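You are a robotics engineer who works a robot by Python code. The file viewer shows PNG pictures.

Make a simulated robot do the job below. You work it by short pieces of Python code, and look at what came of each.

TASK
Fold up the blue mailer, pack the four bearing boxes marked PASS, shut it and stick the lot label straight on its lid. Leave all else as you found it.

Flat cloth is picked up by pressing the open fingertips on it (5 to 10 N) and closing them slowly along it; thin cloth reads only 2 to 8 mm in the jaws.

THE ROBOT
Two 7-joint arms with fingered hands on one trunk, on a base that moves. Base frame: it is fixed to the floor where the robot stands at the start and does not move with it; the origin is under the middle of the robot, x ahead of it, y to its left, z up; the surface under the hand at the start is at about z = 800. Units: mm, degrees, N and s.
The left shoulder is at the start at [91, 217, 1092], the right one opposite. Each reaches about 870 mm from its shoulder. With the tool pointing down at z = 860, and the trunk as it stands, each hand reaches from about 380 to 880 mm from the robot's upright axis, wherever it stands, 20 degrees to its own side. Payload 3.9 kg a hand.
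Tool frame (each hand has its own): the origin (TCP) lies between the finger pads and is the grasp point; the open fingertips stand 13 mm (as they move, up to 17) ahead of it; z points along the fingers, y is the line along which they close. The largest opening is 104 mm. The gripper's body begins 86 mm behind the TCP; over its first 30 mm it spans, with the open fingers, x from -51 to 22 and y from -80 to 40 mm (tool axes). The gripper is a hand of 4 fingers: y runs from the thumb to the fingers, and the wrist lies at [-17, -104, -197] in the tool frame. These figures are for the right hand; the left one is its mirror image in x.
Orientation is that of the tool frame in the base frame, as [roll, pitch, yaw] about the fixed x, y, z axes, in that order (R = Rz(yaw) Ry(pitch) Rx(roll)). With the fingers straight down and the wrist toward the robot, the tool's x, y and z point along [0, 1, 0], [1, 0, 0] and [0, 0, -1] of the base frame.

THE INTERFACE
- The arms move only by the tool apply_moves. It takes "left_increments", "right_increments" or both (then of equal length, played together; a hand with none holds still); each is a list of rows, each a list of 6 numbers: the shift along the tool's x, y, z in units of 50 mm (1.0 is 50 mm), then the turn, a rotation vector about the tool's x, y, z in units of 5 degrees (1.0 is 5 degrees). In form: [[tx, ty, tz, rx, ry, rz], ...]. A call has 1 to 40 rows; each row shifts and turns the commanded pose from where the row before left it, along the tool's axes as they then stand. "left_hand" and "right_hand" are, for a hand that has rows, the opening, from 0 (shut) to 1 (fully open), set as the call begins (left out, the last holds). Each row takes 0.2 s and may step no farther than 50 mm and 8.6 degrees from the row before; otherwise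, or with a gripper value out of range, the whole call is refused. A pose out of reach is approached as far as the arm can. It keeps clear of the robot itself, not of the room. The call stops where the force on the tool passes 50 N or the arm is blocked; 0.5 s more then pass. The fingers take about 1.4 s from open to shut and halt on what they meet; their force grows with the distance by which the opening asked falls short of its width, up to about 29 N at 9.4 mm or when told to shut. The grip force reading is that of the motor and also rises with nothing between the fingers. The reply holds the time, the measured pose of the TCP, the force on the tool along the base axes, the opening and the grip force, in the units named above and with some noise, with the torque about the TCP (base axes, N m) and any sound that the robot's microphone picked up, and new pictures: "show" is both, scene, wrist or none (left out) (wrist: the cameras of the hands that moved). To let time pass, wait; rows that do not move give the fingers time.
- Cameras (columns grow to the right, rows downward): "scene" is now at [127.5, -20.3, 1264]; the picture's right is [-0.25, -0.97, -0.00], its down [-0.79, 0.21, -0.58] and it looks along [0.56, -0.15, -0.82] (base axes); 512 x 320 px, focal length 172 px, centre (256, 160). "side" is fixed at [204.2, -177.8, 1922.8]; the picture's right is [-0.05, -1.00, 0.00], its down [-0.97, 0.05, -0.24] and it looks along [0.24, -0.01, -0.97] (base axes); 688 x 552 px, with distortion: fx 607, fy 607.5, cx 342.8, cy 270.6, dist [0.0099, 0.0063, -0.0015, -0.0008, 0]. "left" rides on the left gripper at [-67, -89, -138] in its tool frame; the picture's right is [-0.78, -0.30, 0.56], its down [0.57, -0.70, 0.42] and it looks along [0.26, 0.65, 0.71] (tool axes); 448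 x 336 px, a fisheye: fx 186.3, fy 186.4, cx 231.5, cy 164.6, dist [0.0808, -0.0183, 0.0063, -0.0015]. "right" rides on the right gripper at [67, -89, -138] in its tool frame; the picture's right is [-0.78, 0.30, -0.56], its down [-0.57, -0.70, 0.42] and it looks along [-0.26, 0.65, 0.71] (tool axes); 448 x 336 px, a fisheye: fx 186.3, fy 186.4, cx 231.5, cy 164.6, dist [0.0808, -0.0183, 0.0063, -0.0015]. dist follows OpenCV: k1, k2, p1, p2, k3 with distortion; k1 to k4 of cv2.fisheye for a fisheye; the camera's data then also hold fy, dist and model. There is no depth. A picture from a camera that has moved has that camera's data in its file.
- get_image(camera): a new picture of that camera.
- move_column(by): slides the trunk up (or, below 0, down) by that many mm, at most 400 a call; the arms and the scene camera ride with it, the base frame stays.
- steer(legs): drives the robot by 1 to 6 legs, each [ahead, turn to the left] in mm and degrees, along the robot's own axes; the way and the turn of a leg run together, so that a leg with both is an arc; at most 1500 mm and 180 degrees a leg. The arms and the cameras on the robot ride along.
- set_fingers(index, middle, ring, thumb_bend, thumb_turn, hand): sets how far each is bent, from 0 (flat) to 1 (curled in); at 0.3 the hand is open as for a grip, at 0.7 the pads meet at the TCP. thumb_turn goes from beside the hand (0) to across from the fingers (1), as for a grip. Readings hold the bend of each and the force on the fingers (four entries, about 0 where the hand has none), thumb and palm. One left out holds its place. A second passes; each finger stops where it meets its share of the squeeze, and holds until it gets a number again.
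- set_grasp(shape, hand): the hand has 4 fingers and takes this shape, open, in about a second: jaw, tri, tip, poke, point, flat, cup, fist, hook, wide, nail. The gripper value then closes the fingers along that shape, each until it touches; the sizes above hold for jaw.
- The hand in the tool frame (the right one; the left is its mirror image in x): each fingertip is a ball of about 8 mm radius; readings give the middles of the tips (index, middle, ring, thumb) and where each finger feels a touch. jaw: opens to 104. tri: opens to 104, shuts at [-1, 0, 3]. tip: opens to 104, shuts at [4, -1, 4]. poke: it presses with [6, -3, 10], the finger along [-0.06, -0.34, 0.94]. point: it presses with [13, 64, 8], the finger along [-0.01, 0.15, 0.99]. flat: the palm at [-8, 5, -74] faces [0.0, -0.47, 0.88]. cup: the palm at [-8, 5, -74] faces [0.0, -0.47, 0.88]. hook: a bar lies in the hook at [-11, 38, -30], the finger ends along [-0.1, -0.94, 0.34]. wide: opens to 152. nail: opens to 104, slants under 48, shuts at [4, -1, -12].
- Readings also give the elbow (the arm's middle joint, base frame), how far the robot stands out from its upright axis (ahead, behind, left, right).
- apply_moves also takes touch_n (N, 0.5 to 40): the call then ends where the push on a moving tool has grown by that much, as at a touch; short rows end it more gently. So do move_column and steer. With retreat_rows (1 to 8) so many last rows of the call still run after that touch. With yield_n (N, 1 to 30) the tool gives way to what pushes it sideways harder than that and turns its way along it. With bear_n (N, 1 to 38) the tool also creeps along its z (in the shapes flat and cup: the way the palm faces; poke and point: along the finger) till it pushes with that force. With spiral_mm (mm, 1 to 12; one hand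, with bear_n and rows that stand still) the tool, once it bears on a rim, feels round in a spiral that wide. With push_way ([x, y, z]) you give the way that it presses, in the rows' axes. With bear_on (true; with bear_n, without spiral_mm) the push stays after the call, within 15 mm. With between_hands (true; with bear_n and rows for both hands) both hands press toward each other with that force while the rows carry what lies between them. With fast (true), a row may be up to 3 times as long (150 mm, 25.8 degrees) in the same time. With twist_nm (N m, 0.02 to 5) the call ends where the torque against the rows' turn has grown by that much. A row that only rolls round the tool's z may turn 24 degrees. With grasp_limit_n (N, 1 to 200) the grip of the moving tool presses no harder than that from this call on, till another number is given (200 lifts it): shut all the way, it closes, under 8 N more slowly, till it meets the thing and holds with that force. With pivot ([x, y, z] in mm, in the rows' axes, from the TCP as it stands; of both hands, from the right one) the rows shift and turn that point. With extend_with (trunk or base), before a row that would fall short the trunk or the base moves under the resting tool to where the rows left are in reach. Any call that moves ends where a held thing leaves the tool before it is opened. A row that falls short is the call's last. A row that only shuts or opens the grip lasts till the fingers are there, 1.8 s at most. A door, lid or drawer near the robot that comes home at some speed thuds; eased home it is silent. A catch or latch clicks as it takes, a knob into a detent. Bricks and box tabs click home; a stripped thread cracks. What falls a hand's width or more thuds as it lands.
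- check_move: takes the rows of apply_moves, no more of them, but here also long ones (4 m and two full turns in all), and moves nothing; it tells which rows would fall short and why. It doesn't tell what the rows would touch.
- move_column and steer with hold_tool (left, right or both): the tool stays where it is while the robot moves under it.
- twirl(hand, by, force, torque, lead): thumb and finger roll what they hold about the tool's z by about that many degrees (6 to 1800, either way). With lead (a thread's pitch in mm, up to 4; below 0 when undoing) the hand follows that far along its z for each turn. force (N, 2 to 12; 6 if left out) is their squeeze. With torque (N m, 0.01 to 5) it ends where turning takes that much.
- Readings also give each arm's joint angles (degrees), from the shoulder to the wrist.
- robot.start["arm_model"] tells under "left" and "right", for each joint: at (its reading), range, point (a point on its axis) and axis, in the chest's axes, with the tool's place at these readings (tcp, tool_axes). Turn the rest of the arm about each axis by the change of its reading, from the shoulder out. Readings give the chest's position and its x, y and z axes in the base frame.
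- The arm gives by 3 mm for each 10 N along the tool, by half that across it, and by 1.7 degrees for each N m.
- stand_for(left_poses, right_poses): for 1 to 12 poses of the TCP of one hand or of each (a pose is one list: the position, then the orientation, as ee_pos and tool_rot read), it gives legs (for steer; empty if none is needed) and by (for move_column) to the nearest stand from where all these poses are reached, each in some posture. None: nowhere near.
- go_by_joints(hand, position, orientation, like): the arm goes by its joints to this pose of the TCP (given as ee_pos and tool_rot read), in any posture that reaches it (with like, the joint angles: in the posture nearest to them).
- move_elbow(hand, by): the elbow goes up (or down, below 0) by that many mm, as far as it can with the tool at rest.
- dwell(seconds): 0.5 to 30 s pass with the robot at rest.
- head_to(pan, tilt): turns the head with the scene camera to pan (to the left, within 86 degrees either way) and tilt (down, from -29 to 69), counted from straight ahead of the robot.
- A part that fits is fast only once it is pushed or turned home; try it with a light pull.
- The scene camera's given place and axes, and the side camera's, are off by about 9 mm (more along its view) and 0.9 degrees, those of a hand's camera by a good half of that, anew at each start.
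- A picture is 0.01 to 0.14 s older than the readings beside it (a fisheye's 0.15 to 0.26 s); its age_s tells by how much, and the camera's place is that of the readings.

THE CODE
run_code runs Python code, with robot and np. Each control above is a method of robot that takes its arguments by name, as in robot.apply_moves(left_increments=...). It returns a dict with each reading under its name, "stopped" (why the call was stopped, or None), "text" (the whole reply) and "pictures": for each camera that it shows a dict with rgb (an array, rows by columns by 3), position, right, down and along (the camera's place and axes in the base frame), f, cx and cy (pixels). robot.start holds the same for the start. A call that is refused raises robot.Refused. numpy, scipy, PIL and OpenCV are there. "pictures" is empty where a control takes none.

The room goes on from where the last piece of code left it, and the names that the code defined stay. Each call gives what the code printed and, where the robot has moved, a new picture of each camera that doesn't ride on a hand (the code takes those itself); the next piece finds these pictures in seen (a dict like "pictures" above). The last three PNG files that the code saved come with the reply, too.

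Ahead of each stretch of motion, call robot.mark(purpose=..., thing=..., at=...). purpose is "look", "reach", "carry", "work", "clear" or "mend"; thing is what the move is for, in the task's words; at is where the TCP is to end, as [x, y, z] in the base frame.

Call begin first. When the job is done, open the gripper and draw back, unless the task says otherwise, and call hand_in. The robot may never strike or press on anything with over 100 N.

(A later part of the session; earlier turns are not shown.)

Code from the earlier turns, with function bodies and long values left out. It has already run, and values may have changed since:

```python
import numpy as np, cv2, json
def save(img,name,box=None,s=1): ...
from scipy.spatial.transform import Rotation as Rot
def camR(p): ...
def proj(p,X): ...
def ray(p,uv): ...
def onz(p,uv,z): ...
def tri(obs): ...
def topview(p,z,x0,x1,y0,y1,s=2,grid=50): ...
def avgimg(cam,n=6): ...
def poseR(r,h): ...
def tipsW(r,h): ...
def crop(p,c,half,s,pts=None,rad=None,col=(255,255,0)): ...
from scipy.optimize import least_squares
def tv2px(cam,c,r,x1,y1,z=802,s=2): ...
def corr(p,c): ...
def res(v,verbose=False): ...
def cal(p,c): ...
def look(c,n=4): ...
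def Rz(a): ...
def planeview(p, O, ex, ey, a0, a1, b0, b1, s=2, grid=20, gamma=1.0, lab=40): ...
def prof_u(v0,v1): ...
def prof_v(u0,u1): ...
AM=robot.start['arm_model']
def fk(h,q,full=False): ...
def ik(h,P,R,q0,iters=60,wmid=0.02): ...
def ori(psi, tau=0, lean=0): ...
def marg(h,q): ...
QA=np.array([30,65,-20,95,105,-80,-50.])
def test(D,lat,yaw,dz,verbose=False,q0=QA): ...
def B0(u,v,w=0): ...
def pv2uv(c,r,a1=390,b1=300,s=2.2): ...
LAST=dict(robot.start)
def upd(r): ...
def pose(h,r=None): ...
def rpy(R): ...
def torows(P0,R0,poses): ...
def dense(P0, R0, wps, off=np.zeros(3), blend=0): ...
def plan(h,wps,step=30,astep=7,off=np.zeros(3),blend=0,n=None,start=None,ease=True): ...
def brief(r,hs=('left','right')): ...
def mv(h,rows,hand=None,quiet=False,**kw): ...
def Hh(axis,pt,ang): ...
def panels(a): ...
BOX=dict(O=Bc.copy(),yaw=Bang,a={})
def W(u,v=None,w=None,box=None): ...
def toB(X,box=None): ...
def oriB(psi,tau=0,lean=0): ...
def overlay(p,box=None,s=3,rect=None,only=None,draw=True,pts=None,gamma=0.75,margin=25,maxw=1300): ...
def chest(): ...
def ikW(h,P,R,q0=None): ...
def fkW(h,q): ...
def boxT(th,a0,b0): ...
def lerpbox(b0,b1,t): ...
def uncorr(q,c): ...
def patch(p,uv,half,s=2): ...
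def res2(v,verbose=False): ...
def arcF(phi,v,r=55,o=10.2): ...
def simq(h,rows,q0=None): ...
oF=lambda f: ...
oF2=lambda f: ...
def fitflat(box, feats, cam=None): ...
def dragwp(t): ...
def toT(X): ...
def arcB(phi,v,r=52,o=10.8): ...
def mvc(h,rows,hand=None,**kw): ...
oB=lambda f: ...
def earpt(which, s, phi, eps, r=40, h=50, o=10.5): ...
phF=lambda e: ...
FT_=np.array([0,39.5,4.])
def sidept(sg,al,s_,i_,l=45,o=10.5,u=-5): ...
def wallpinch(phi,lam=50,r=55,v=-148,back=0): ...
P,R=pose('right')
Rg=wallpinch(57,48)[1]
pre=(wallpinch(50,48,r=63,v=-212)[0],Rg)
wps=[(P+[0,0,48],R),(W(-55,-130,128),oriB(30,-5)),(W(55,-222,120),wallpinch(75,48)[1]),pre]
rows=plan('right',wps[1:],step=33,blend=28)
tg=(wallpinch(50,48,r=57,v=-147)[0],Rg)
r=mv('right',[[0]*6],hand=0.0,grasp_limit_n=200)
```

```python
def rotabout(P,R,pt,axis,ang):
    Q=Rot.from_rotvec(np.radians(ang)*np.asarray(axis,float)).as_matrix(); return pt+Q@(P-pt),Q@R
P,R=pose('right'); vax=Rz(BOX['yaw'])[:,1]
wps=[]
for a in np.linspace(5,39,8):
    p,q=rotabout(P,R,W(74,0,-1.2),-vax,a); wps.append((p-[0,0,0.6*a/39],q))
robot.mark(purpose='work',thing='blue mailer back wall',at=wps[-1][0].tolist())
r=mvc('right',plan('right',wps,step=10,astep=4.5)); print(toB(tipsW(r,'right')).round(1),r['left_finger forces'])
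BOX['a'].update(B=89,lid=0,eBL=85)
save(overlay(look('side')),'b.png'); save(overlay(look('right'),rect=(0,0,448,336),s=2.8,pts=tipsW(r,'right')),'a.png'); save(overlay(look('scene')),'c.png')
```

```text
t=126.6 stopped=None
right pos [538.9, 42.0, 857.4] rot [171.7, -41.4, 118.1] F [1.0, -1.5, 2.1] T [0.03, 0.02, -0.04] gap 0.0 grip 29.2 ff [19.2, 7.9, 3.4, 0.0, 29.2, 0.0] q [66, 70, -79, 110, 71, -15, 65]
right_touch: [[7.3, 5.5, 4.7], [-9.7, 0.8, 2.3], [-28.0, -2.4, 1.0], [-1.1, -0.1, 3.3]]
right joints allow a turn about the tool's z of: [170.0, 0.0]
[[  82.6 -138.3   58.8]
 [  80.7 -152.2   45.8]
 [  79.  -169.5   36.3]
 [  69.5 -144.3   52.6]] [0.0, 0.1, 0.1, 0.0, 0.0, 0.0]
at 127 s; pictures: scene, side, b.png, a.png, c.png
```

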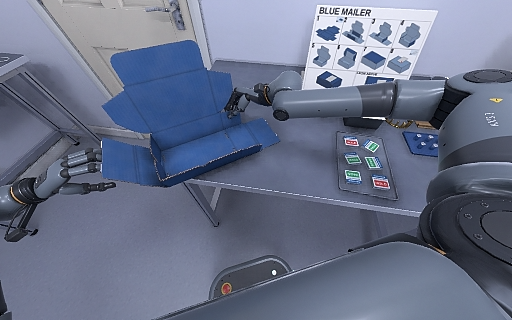

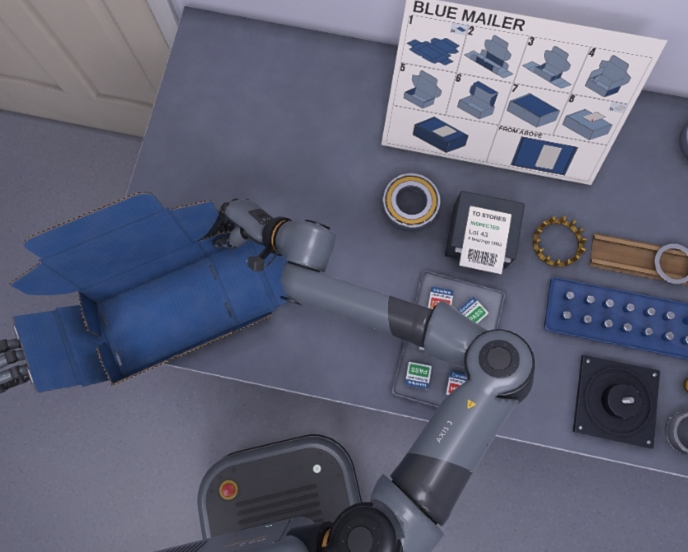

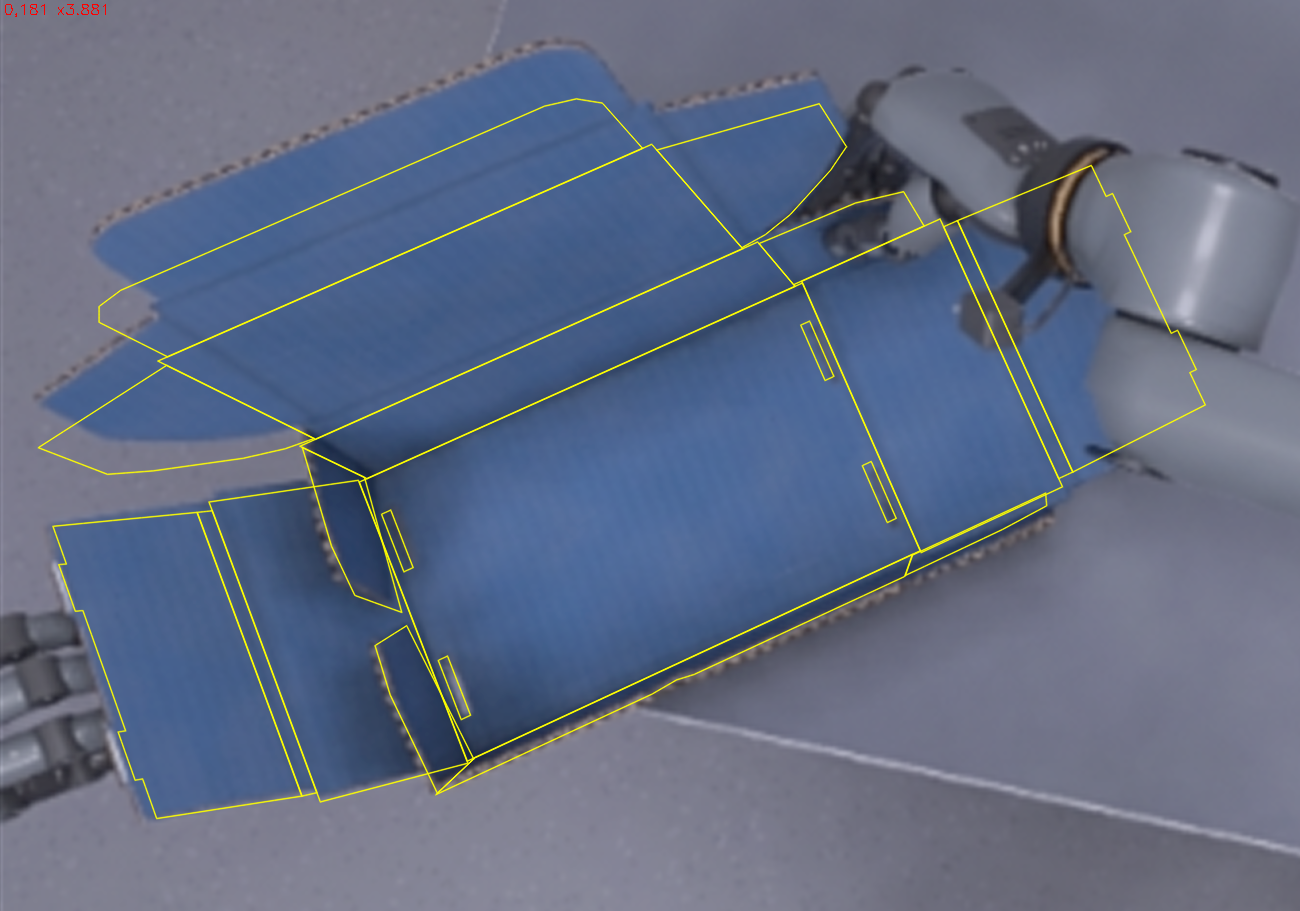

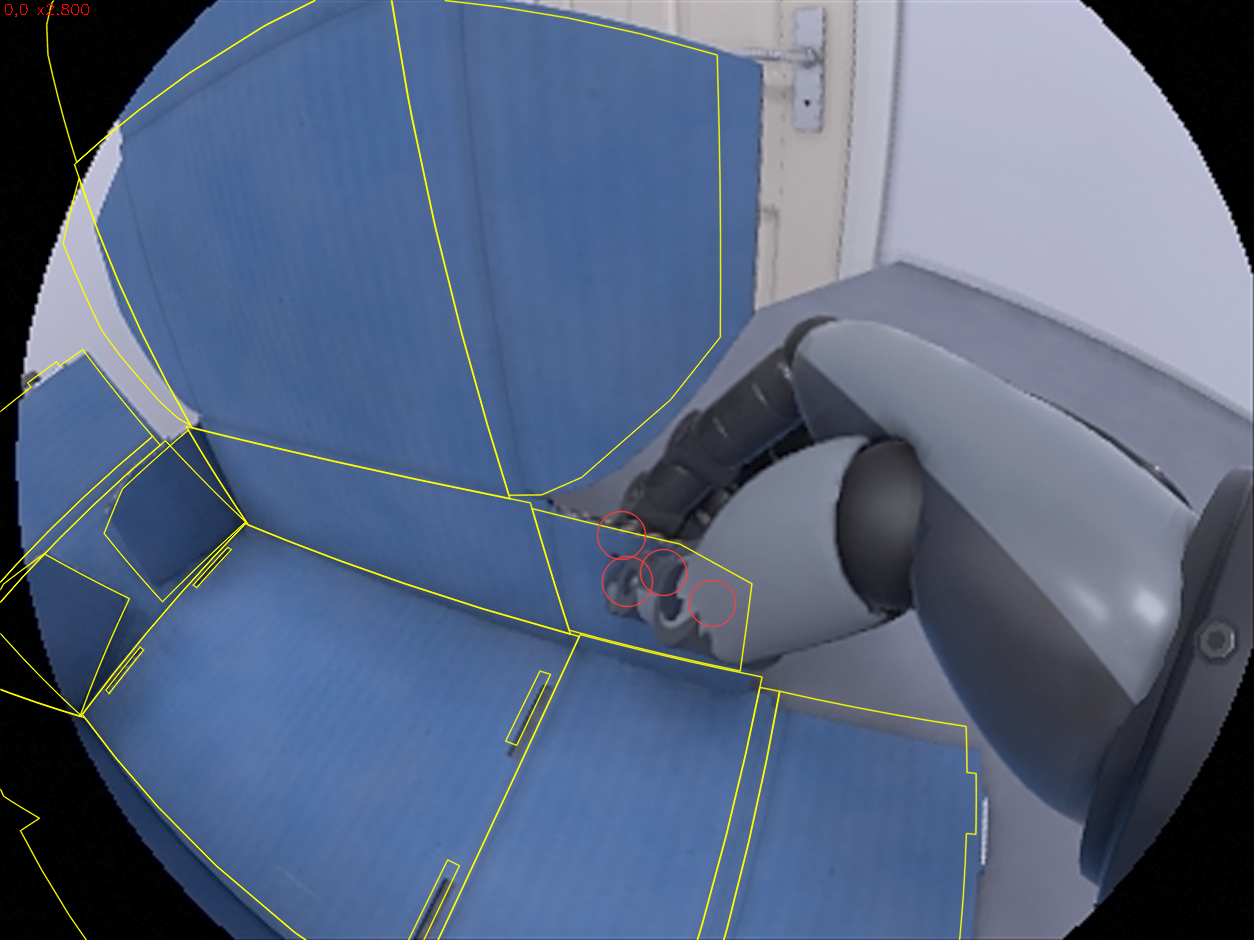

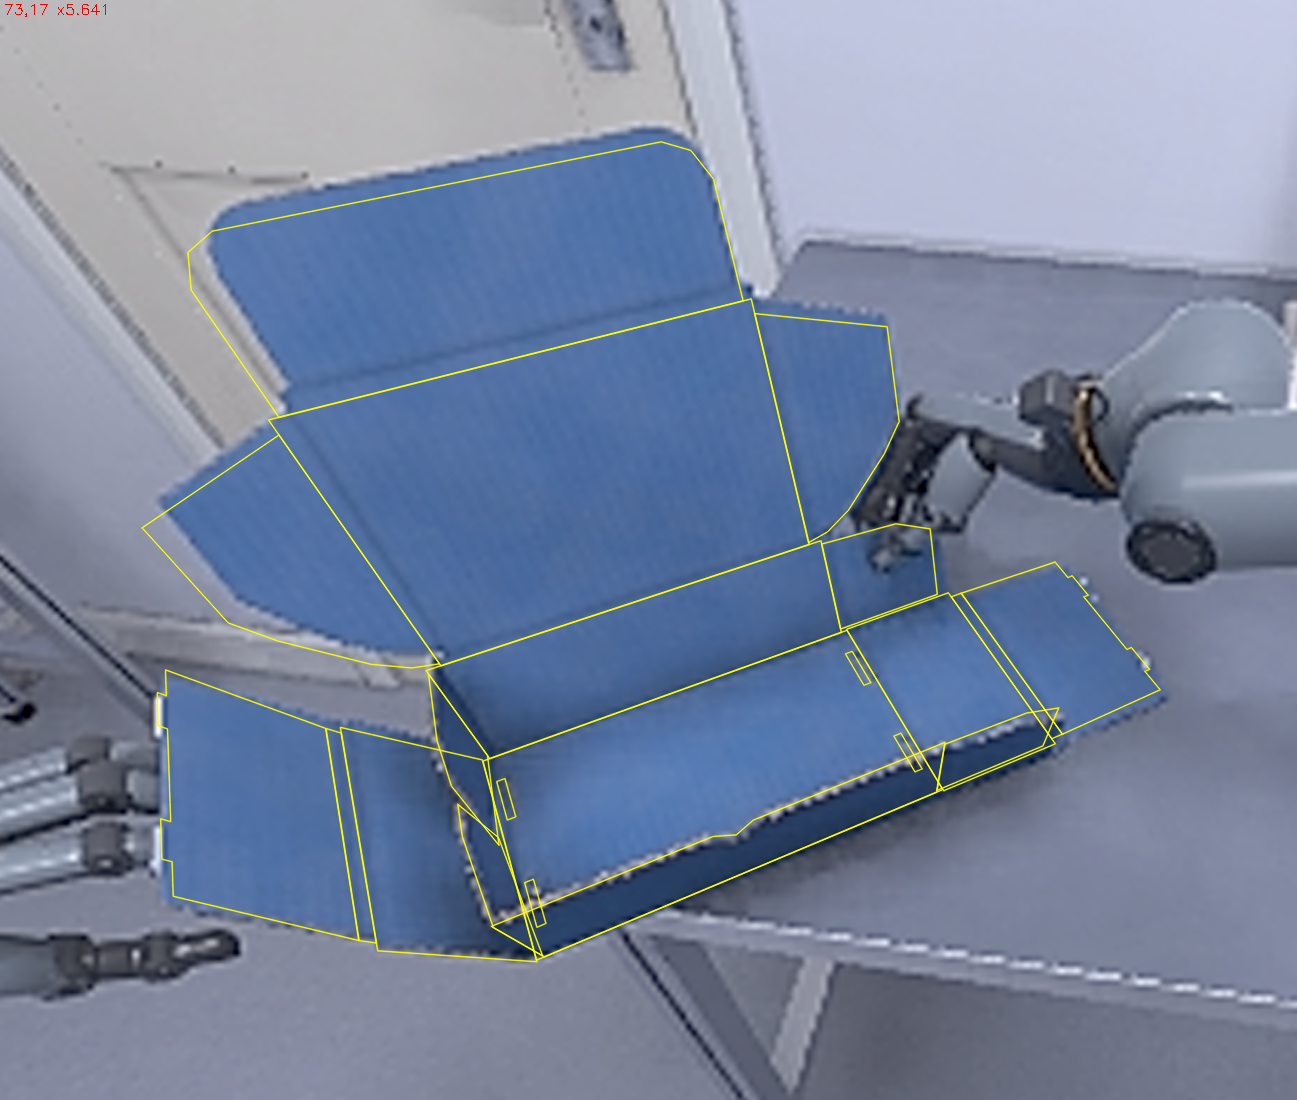

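```python
from scipy.ndimage import map_coordinates
import copy
def blueness(p):
    im=p['rgb'].astype(np.float32); return (im[...,2]-im[...,0])/(im.mean(2)+20)
def edgesamples(a,spacing=9):
    pn=panels(a); idx=[]
    for k,q in pn.items():
        if k.startswith('slot'): continue
        for i in range(len(q)):
            L=np.linalg.norm(q[(i+1)%len(q)]-q[i]); n=int(L//spacing)
            for j in range(n): idx.append((k,i,(j+0.5)/n))
    return idx
def samplepts(box,idx):
    pn=panels(box['a']); A=np.array([pn[k][i] for k,i,t in idx]); Bq=np.array([pn[k][(i+1)%len(pn[k])] for k,i,t in idx]); t=np.array([t for _,_,t in idx])[:,None]
    d=(Bq-A)/np.linalg.norm(Bq-A,axis=1)[:,None]
    return W(A+(Bq-A)*t,box=box),d@Rz(box['yaw']).T
def silmask(p,box,S=3):
    Hh_,Ww=p['rgb'].shape[:2]; m=np.zeros((Hh_*S,Ww*S),np.uint8)
    for k,q in panels(box['a']).items():
        q=W(q,box=box); q=np.vstack([q,q[:1]]); d=np.vstack([np.linspace(q[i],q[i+1],8) for i in range(len(q)-1)])
        cv2.fillPoly(m,[np.round(np.clip(proj(p,d),-2000,2000)*S*8).astype(np.int32)],1,cv2.LINE_8,3)
    return m
def fitbox(cams,keys,box=None,pose_free=True,rng=(7,5,3,2),thr=0.38,wts=None,quiet=False):
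    box=box or BOX; idx=edgesamples(box['a']); bl=[blueness(p) for p in cams]
    def setb(x):
        b=dict(O=np.array([x[0],x[1],box['O'][2]]),yaw=x[2],a=dict(box['a']))
        for k,val in zip(keys,x[3:]): b['a'][k]=val
        return b
    x=np.r_[box['O'][:2],box['yaw'],[box['a'].get(k,0) for k in keys]].astype(float); x0=x.copy()
    for Rg_ in rng:
        b=setb(x); X,D=samplepts(b,idx); data=[]
        for p,g in zip(cams,bl):
            Rr=Rg_*(2 if p.get('model')=='fisheye' else 1)
            m=silmask(p,b); uv=proj(p,X); t=proj(p,X+D)-uv; t/=np.linalg.norm(t,axis=1)[:,None]+1e-9; n=np.c_[t[:,1],-t[:,0]]
            Hh_,Ww=g.shape; ok=(uv[:,0]>8)&(uv[:,0]<Ww-8)&(uv[:,1]>8)&(uv[:,1]<Hh_-8)&((X-p['position'])@p['along']>10)
            if p.get('model')=='fisheye': ok&=np.hypot(uv[:,0]-p['cx'],uv[:,1]-p['cy'])<205
            f=lambda q: map_coordinates(m,[q[:,1]*3,q[:,0]*3],order=0,mode='nearest')
            a1,a2=f(uv+1.0*n)|f(uv+2*n),f(uv-1.0*n)|f(uv-2*n); ok&=a1!=a2; n=np.where((a1>0)[:,None],-n,n)
            ss=np.arange(-Rr,Rr+0.01,0.25); ii=[];tt=[]
            for i in np.where(ok)[0]:
                q=uv[i]+np.outer(ss,n[i]); pr=map_coordinates(g,[q[:,1],q[:,0]],order=1)-thr
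                c=np.where((pr[:-1]>0)&(pr[1:]<=0))[0]
                if len(c):
                    s_=ss[c]+0.25*pr[c]/(pr[c]-pr[c+1]); s_=s_[np.argmin(abs(s_))]; ii.append(i); tt.append(uv[i]+s_*n[i])
            if ii: data.append((p,np.array(ii),np.array(tt),n[ii],np.linalg.norm(X[ii]-p['position'],axis=1)/p['f']))
        def rs(x):
            Xn,_=samplepts(setb(x),idx)
            r=[((proj(p,Xn[ii])-tt)*n).sum(1)*sc*(0.4 if p.get('model')=='fisheye' else 1) for p,ii,tt,n,sc in data]
            return np.concatenate(r+[(x[:3]-x0[:3])*(0.02 if pose_free else 50),(x[3:]-x0[3:])*0.05])
        s=least_squares(rs,x,loss='cauchy',f_scale=max(1,Rg_/2),max_nfev=8); x=s.x
    b=setb(x); box['O']=b['O']; box['yaw']=b['yaw']; box['a']=b['a']
    if not quiet: print('O',x[:2].round(1),'yaw %.2f'%x[2],{k:round(v_,1) for k,v_ in zip(keys,x[3:])},'n',[len(d[1]) for d in data],'med',np.median(abs(rs(x))).round(2))
BOX['a'].update(B=84)
cams=[look('side'),look('scene')]
fitbox(cams,['B','lid','tuck','F','oL','sL','dL','dR','eFR','eBR'])
save(overlay(cams[0]),'b.png'); save(overlay(look('right'),rect=(0,0,448,336),s=2.8,pts=tipsW(LAST,'right')),'a.png')
```

```text
O [412.2 145.5] yaw 20.83 {'B': np.float64(83.2), 'lid': np.float64(-0.2), 'tuck': np.float64(1.7), 'F': np.float64(76.9), 'oL': np.float64(53.4), 'sL': np.float64(-6.3), 'dL': np.float64(2.4), 'dR': np.float64(0.4), 'eFR': np.float64(0.2), 'eBR': np.float64(3.0)} n [191, 228] med 0.6
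at 127 s; pictures: b.png, a.png
```

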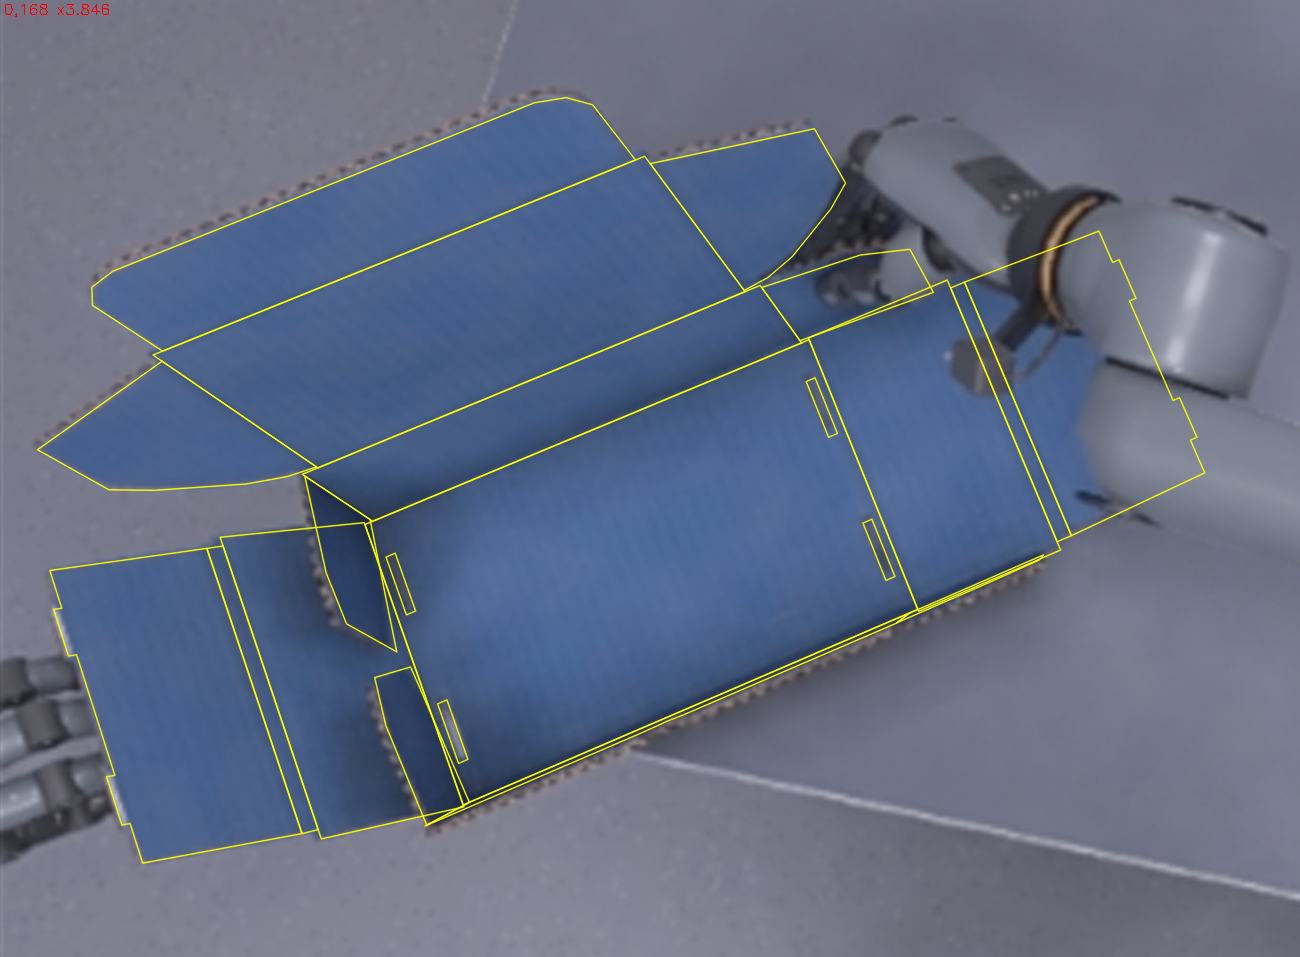

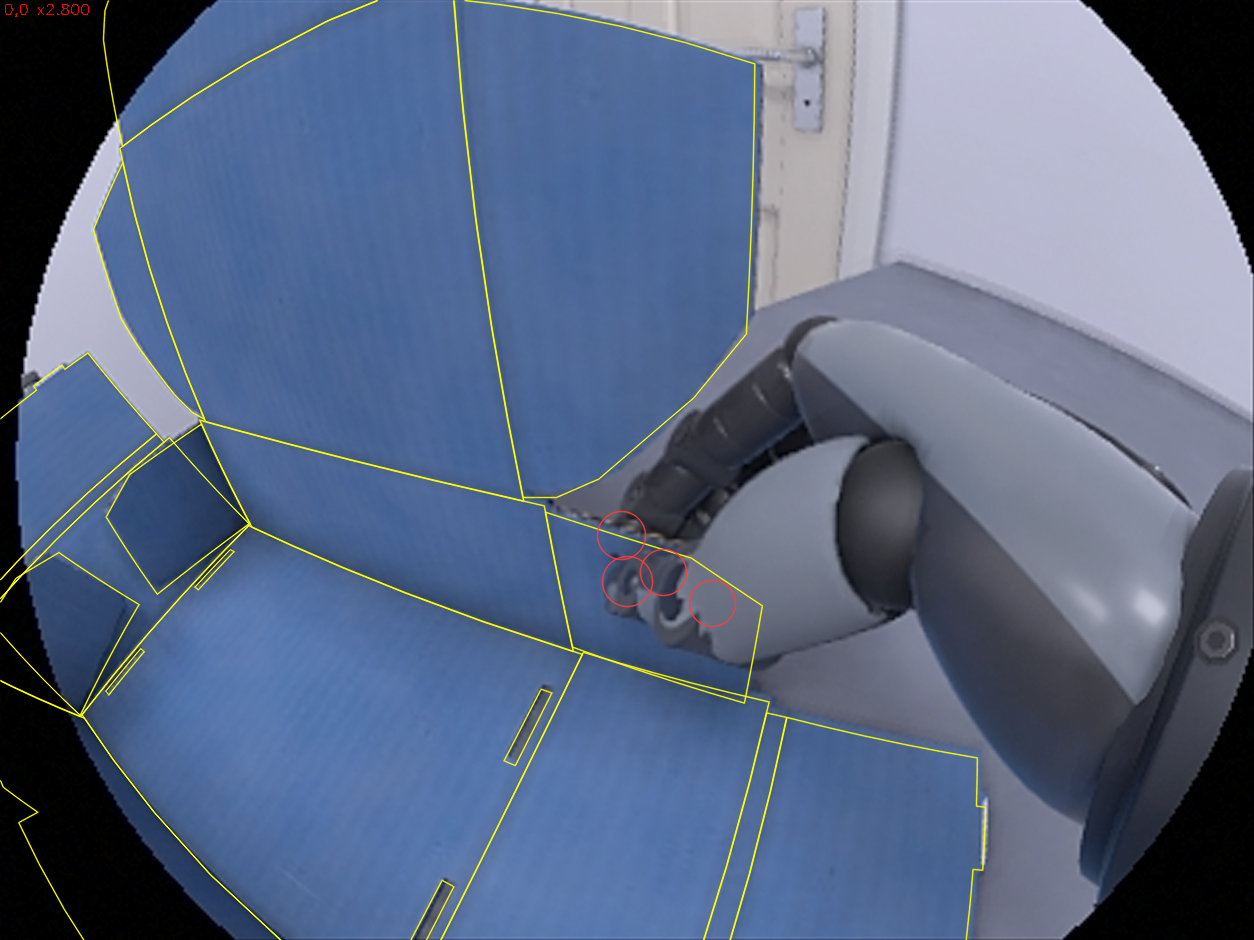

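```python
ps=look('side'); pc=look('scene'); pl=look('left'); pr=look('right')
save(overlay(ps),'a.png'); save(overlay(pc),'b.png'); save(overlay(pl,rect=(0,0,448,336),s=2.8),'c.png')
```

```text
at 127 s; pictures: a.png, b.png, c.png
```

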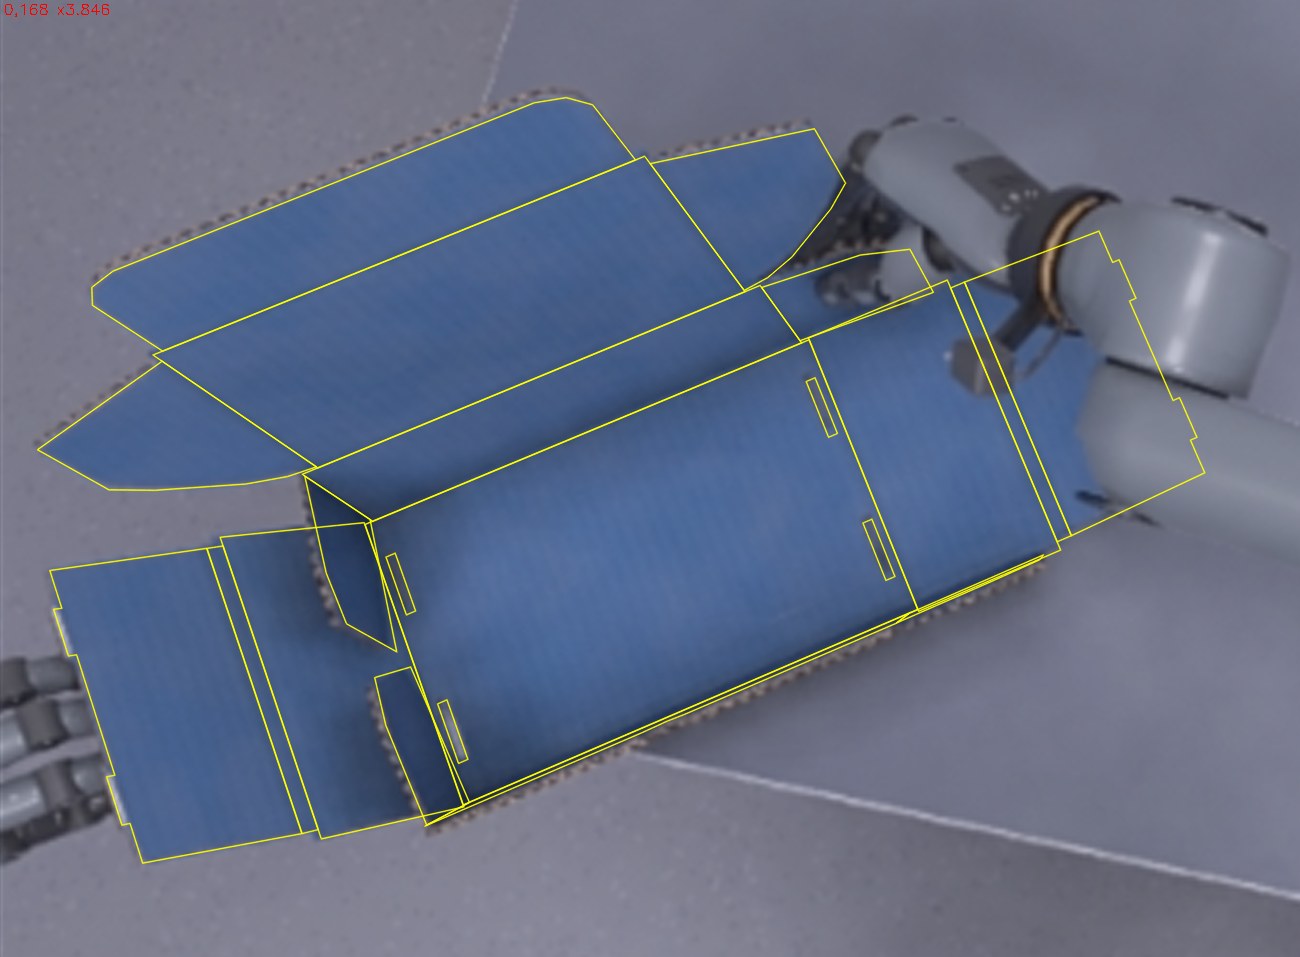

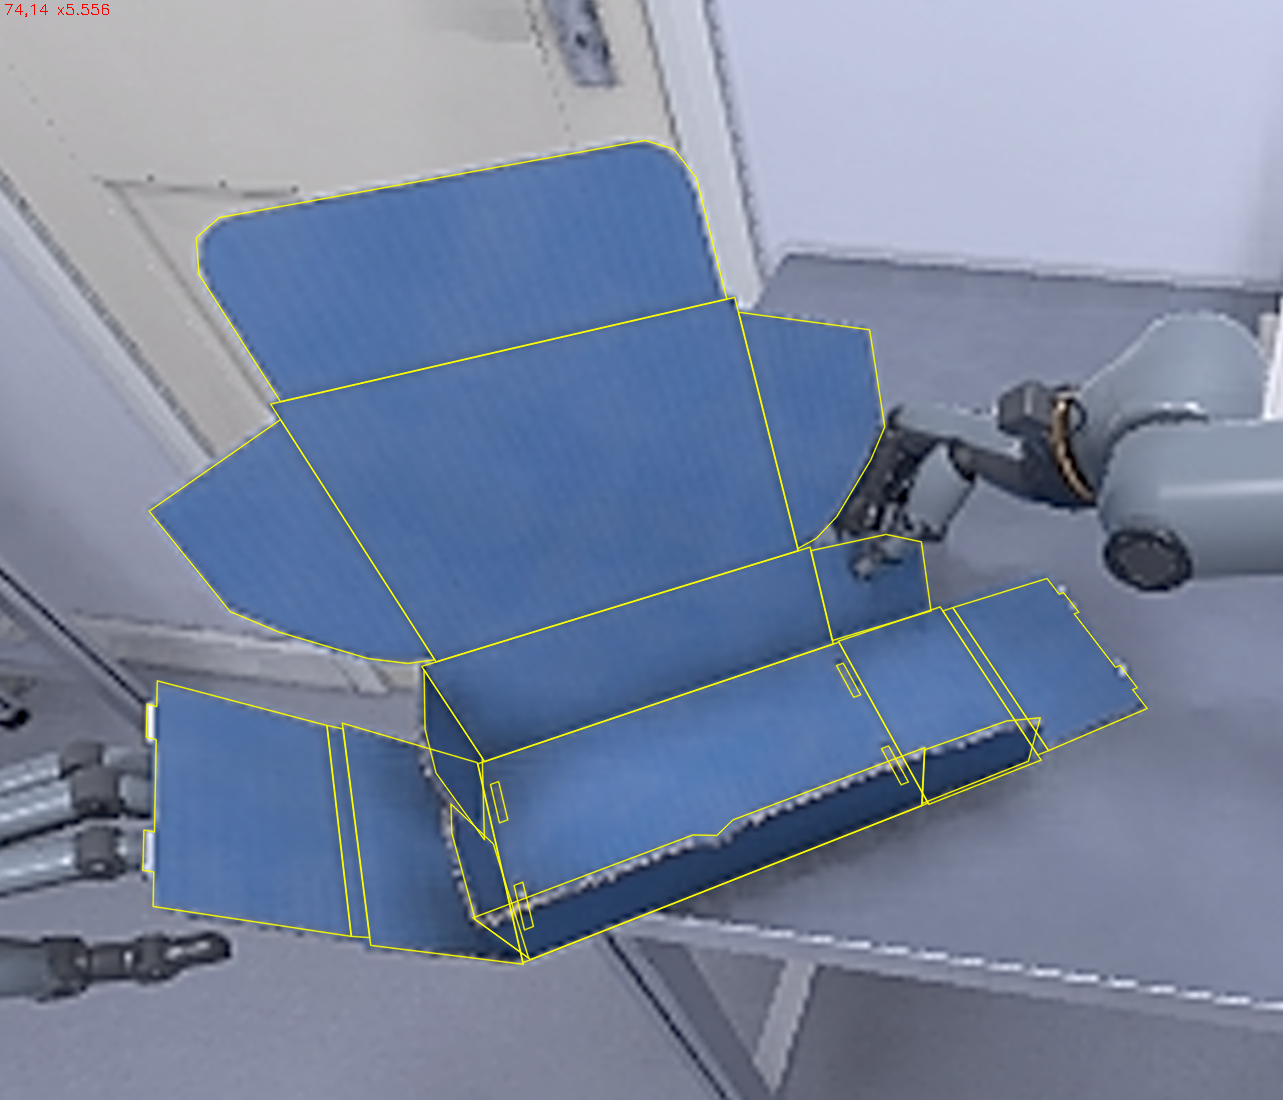

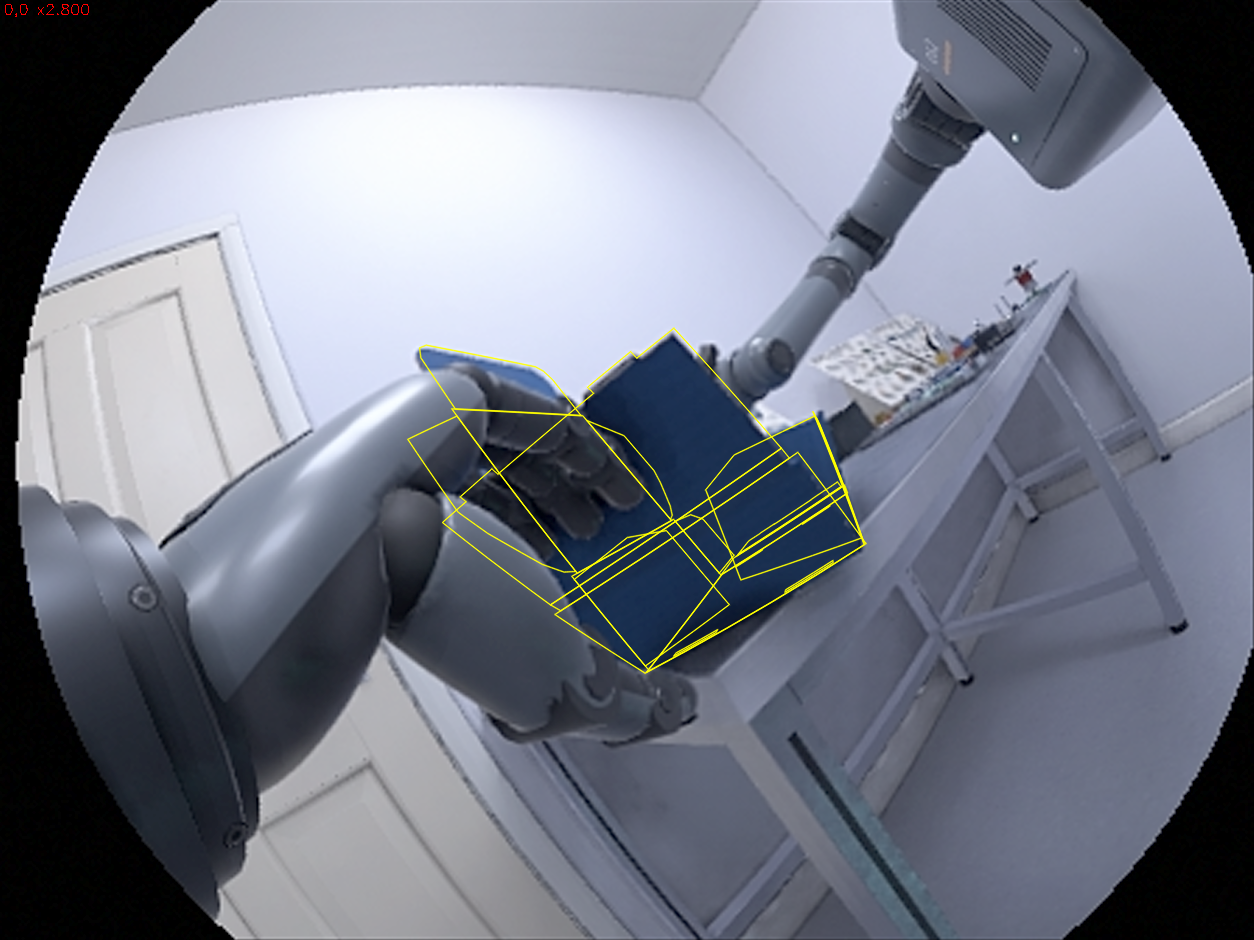

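```python
brief(LAST) if 'text' in LAST else None
print(toB(tipsW(LAST,'left')).round(1)); print(toB(tipsW(LAST,'right')).round(1))
for h in ('left','right'):
    P,R=pose(h); print(h,toB(P).round(1)); print((Rz(BOX['yaw']).T@R).round(2))
print(LAST.keys())
print(AM['left']['range'])
save(overlay(pr,rect=(0,0,448,336),s=2.8),'c.png')
save(ps['rgb'],'a.png',s=1.8)
```

```text
t=126.6 stopped=None
left pos [323.5, 359.4, 857.0] rot [123.7, 0.2, 22.9] F [0.3, 0.3, -0.6] T [-0.01, 0.0, -0.02] gap 66.1 grip 0.1 ff [0.0, 0.1, 0.1, 0.0, 0.0, 0.0] q [-1, 37, 24, 97, 130, -91, -71]
right pos [538.9, 42.0, 857.4] rot [171.7, -41.4, 118.1] F [1.0, -1.5, 2.1] T [0.03, 0.02, -0.04] gap 0.0 grip 29.2 ff [19.2, 7.9, 3.4, 0.0, 29.2, 0.0] q [66, 70, -79, 110, 71, -15, 65]
left_mean force: [-0.35, 0.29, 0.03]
right_mean force: [0.16, -0.15, -0.08]
right hand out of reach, approached as far as the arm can: row 9 (row 9: joint 1, 4 at its end (1 is at the shoulder); short by 12.0 mm and 2.0 degrees)
right joints allow a turn about the tool's z of: [170.0, 0.0]
right_touch: [[7.3, 5.5, 4.7], [-9.7, 0.8, 2.3], [-28.0, -2.4, 1.0], [-1.1, -0.1, 3.3]]
stopped in row 7 (right hand): the force on the tool changed by as much as was asked; the commanded pose now lies on the row's line, as far along as the tool got
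right_still pressing with: 20
left joints allow a turn about the tool's z of: [110.0, -230.0]
left_touch: [[-16.0, 42.8, 12.4], None, None, None]
stopped in row 14 (left hand): the force on the tool changed by as much as was asked; the commanded pose now lies on the row's line, as far along as the tool got
left hand out of reach, approached as far as the arm can: row 7 (row 7: the arm is stretched; short by 22.0 mm and 2.0 degrees)
[[-15.8 205.   86.1]
 [  5.5 206.2  85. ]
 [ 27.4 209.7  88.1]
 [ -8.1 251.6  18.5]]
[[  90.5 -133.4   58.8]
 [  89.  -147.4   45.8]
 [  87.9 -164.7   36.3]
 [  77.6 -139.8   52.6]]
left [ -6.9 231.5  54.7]
[[ 1.    0.02  0.03]
 [ 0.04 -0.55 -0.83]
 [-0.    0.83 -0.55]]
right [  81.6 -141.8   55.1]
[[-0.09  0.99  0.06]
 [ 0.74  0.03  0.67]
 [ 0.66  0.11 -0.74]]
dict_keys(['stopped', 'text', 'time', 'left_ee_pos', 'left_tool_rot', 'left_wrist_force', 'left_torque', 'left_finger_gap', 'left_grip_force', 'left_shape', 'left_bend', 'left_finger forces', 'left_fingertips', 'left_joint angles', 'left_elbow', 'right_ee_pos', 'right_tool_rot', 'right_wrist_force', 'right_torque', 'right_finger_gap', 'right_grip_force', 'right_shape', 'right_bend', 'right_finger forces', 'right_fingertips', 'right_joint angles', 'right_elbow', 'trunk travel left (down, up)', 'robot x, y, heading', 'stands out', 'chest position', 'chest axes', 'head pan, tilt', 'pictures', 'arm_model', 'left_mean force', 'right_mean force', 'right hand out of reach, approached as far as the arm can', "right joints allow a turn about the tool's z of", 'right_touch', 'stopped in row 7 (right hand)', 'right_still pressing with', "left joints allow a turn about the tool's z of", 'left_touch', 'stopped in row 14 (left hand)', 'left hand out of reach, approached as far as the arm can'])
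[[-66.0, 170.0], [-23.0, 147.0], [-147.0, 147.0], [2.0, 144.0], [-164.0, 164.0], [-115.0, 115.0], [-172.0, 172.0]]
at 127 s; pictures: c.png, a.png
```

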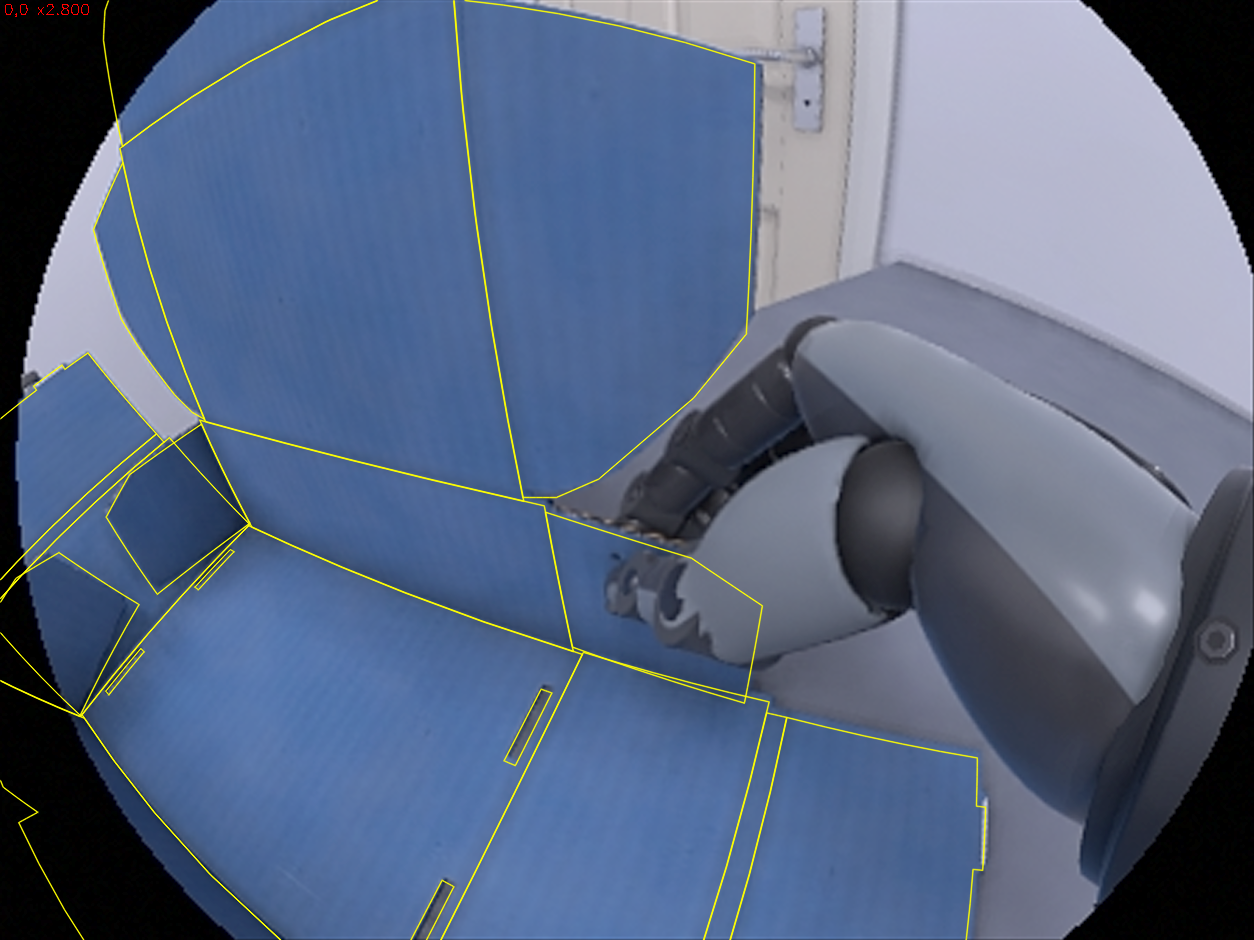

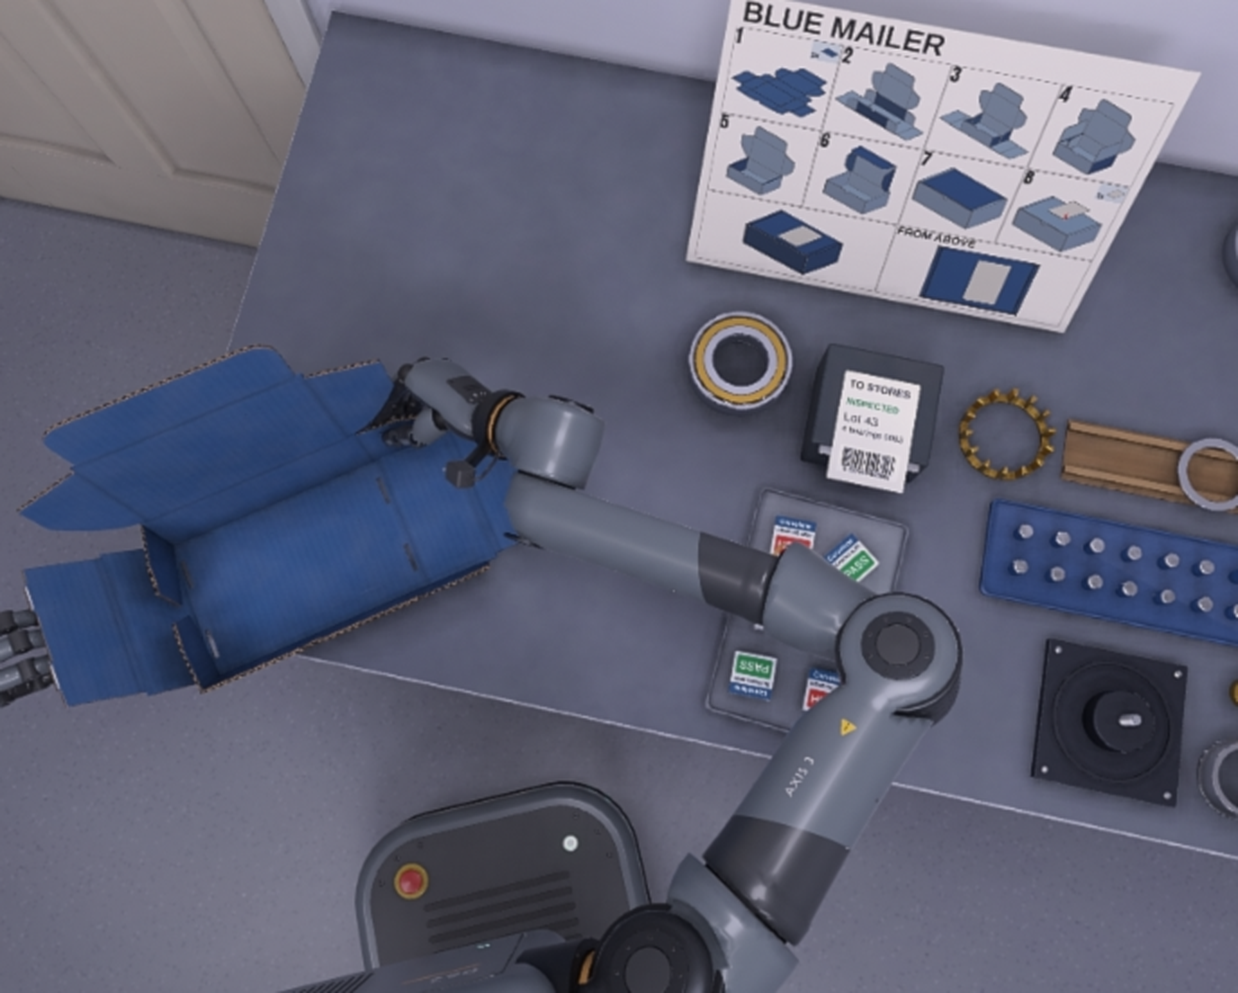

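```python
def upd(r):
    LAST.clear()
    for k,v in r.items():
        if k!='pictures': LAST[k]=v
    return r
def mv2(rl,rr,lh=None,rh=None,check=True,quiet=False,padfront=(False,False),**kw):
    n=max(len(rl),len(rr)); z=[[0.]*6]
    rl=(z*(n-len(rl))+rl) if padfront[0] else rl+z*(n-len(rl))
    rr=(z*(n-len(rr))+rr) if padfront[1] else rr+z*(n-len(rr))
    if check:
        t=robot.check_move(left_increments=rl,right_increments=rr)['text']
        if not t.startswith('every row'):
            print('NOT RUN:',t[:500]); raise RuntimeError('short')
    a=dict(left_increments=rl,right_increments=rr)
    if lh is not None: a['left_hand']=lh
    if rh is not None: a['right_hand']=rh
    r=upd(robot.apply_moves(**a,**kw))
    if not quiet: brief(r)
    return r
vax=Rz(BOX['yaw'])[:,1]
P,R=pose('right'); P2,R2=rotabout(P,R,W(74,0,-1.2),-vax,4)
rr=plan('right',[(P2,R2)],n=3,ease=False)
wps=[(W(sidept(1,62,0,2,u=0)),oriB(-90,55)),(W(sidept(1,75,0,3,u=6)),oriB(-90,53)),(W(sidept(1,90,0,3,u=8)),oriB(-90,50)),(W(sidept(1,90,22,5,u=8)),oriB(-90,47))]
rl=plan('left',wps,step=13,astep=5,off=FT_,blend=8)
print(len(rl),simq('left',rl))
print([toB(w[0]).round(1) for w in wps])
Pend=wps[-1][0]-wps[-1][1]@FT_
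robot.mark(purpose='work',thing='blue mailer: left side wall',at=Pend.round().tolist())
r=mv2(rl,rr)
ps=look('side'); pc=look('scene'); pl=look('left'); pr=look('right')
BOX['a'].update(oL=90,sL=22,iL=5,B=87,eBL=90)
fitbox([ps,pc,pr],['F','B','oL','sL','iL','eBR'])
tp=tipsW(LAST,'left'); print(toB(tp).round(1))
save(overlay(ps,pts=tp),'a.png'); save(overlay(pc,pts=tp),'b.png'); save(overlay(pr,rect=(0,60,200,300),s=5,pts=tp),'c.png')
```

```text
11 ([(22, 0), (23, 0), (23, 0), (24, 0), (25, 0), (27, 0), (28, 0), (30, 0), (32, 0), (33, 0), (33, 0)], array([  8.,  35.,  14., 110., 116., -82., -56.]))
[array([ -0. , 183.7, 107. ]), array([  6. , 156.8, 119.8]), array([  8. , 124.1, 126.3]), array([  8. , 102.1, 125.1])]
t=129.4 stopped=None
left pos [373.2, 273.6, 904.7] rot [132.7, -0.1, 20.4] F [-1.6, 3.1, -0.3] T [-0.07, -0.05, -0.03] gap 64.3 grip 0.1 ff [2.4, 0.1, 0.0, 0.1, 0.0, 0.0] q [7, 40, 13, 110, 120, -79, -58]
right pos [534.8, 38.5, 858.2] rot [166.6, -41.1, 121.9] F [1.1, -1.5, -0.4] T [0.03, 0.02, -0.02] gap 0.0 grip 28.9 ff [19.3, 7.2, 2.9, 0.0, 28.7, 0.0] q [60, 70, -75, 112, 61, -12, 69]
left_touch: [[-6.4, 42.9, 11.8], None, None, None]
right_touch: [[8.4, 5.0, 3.7], [-10.0, 0.8, 2.7], [-28.5, -2.3, -1.2], [0.0, -0.1, 2.7]]
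left joints allow a turn about the tool's z of: [140.0, -200.0]
right joints allow a turn about the tool's z of: [180.0, -10.0]
O [410.8 143.5] yaw 20.68 {'F': np.float64(76.8), 'B': np.float64(85.2), 'oL': np.float64(88.4), 'sL': np.float64(20.5), 'iL': np.float64(4.0), 'eBR': np.float64(1.1)} n [204, 240, 44] med 0.56
[[  0.4 105.1 127.9]
 [ 22.4 105.5 128.6]
 [ 44.  106.9 132. ]
 [ 10.6 160.6  69.8]]
at 129 s; pictures: scene, side, a.png, b.png, c.png
```

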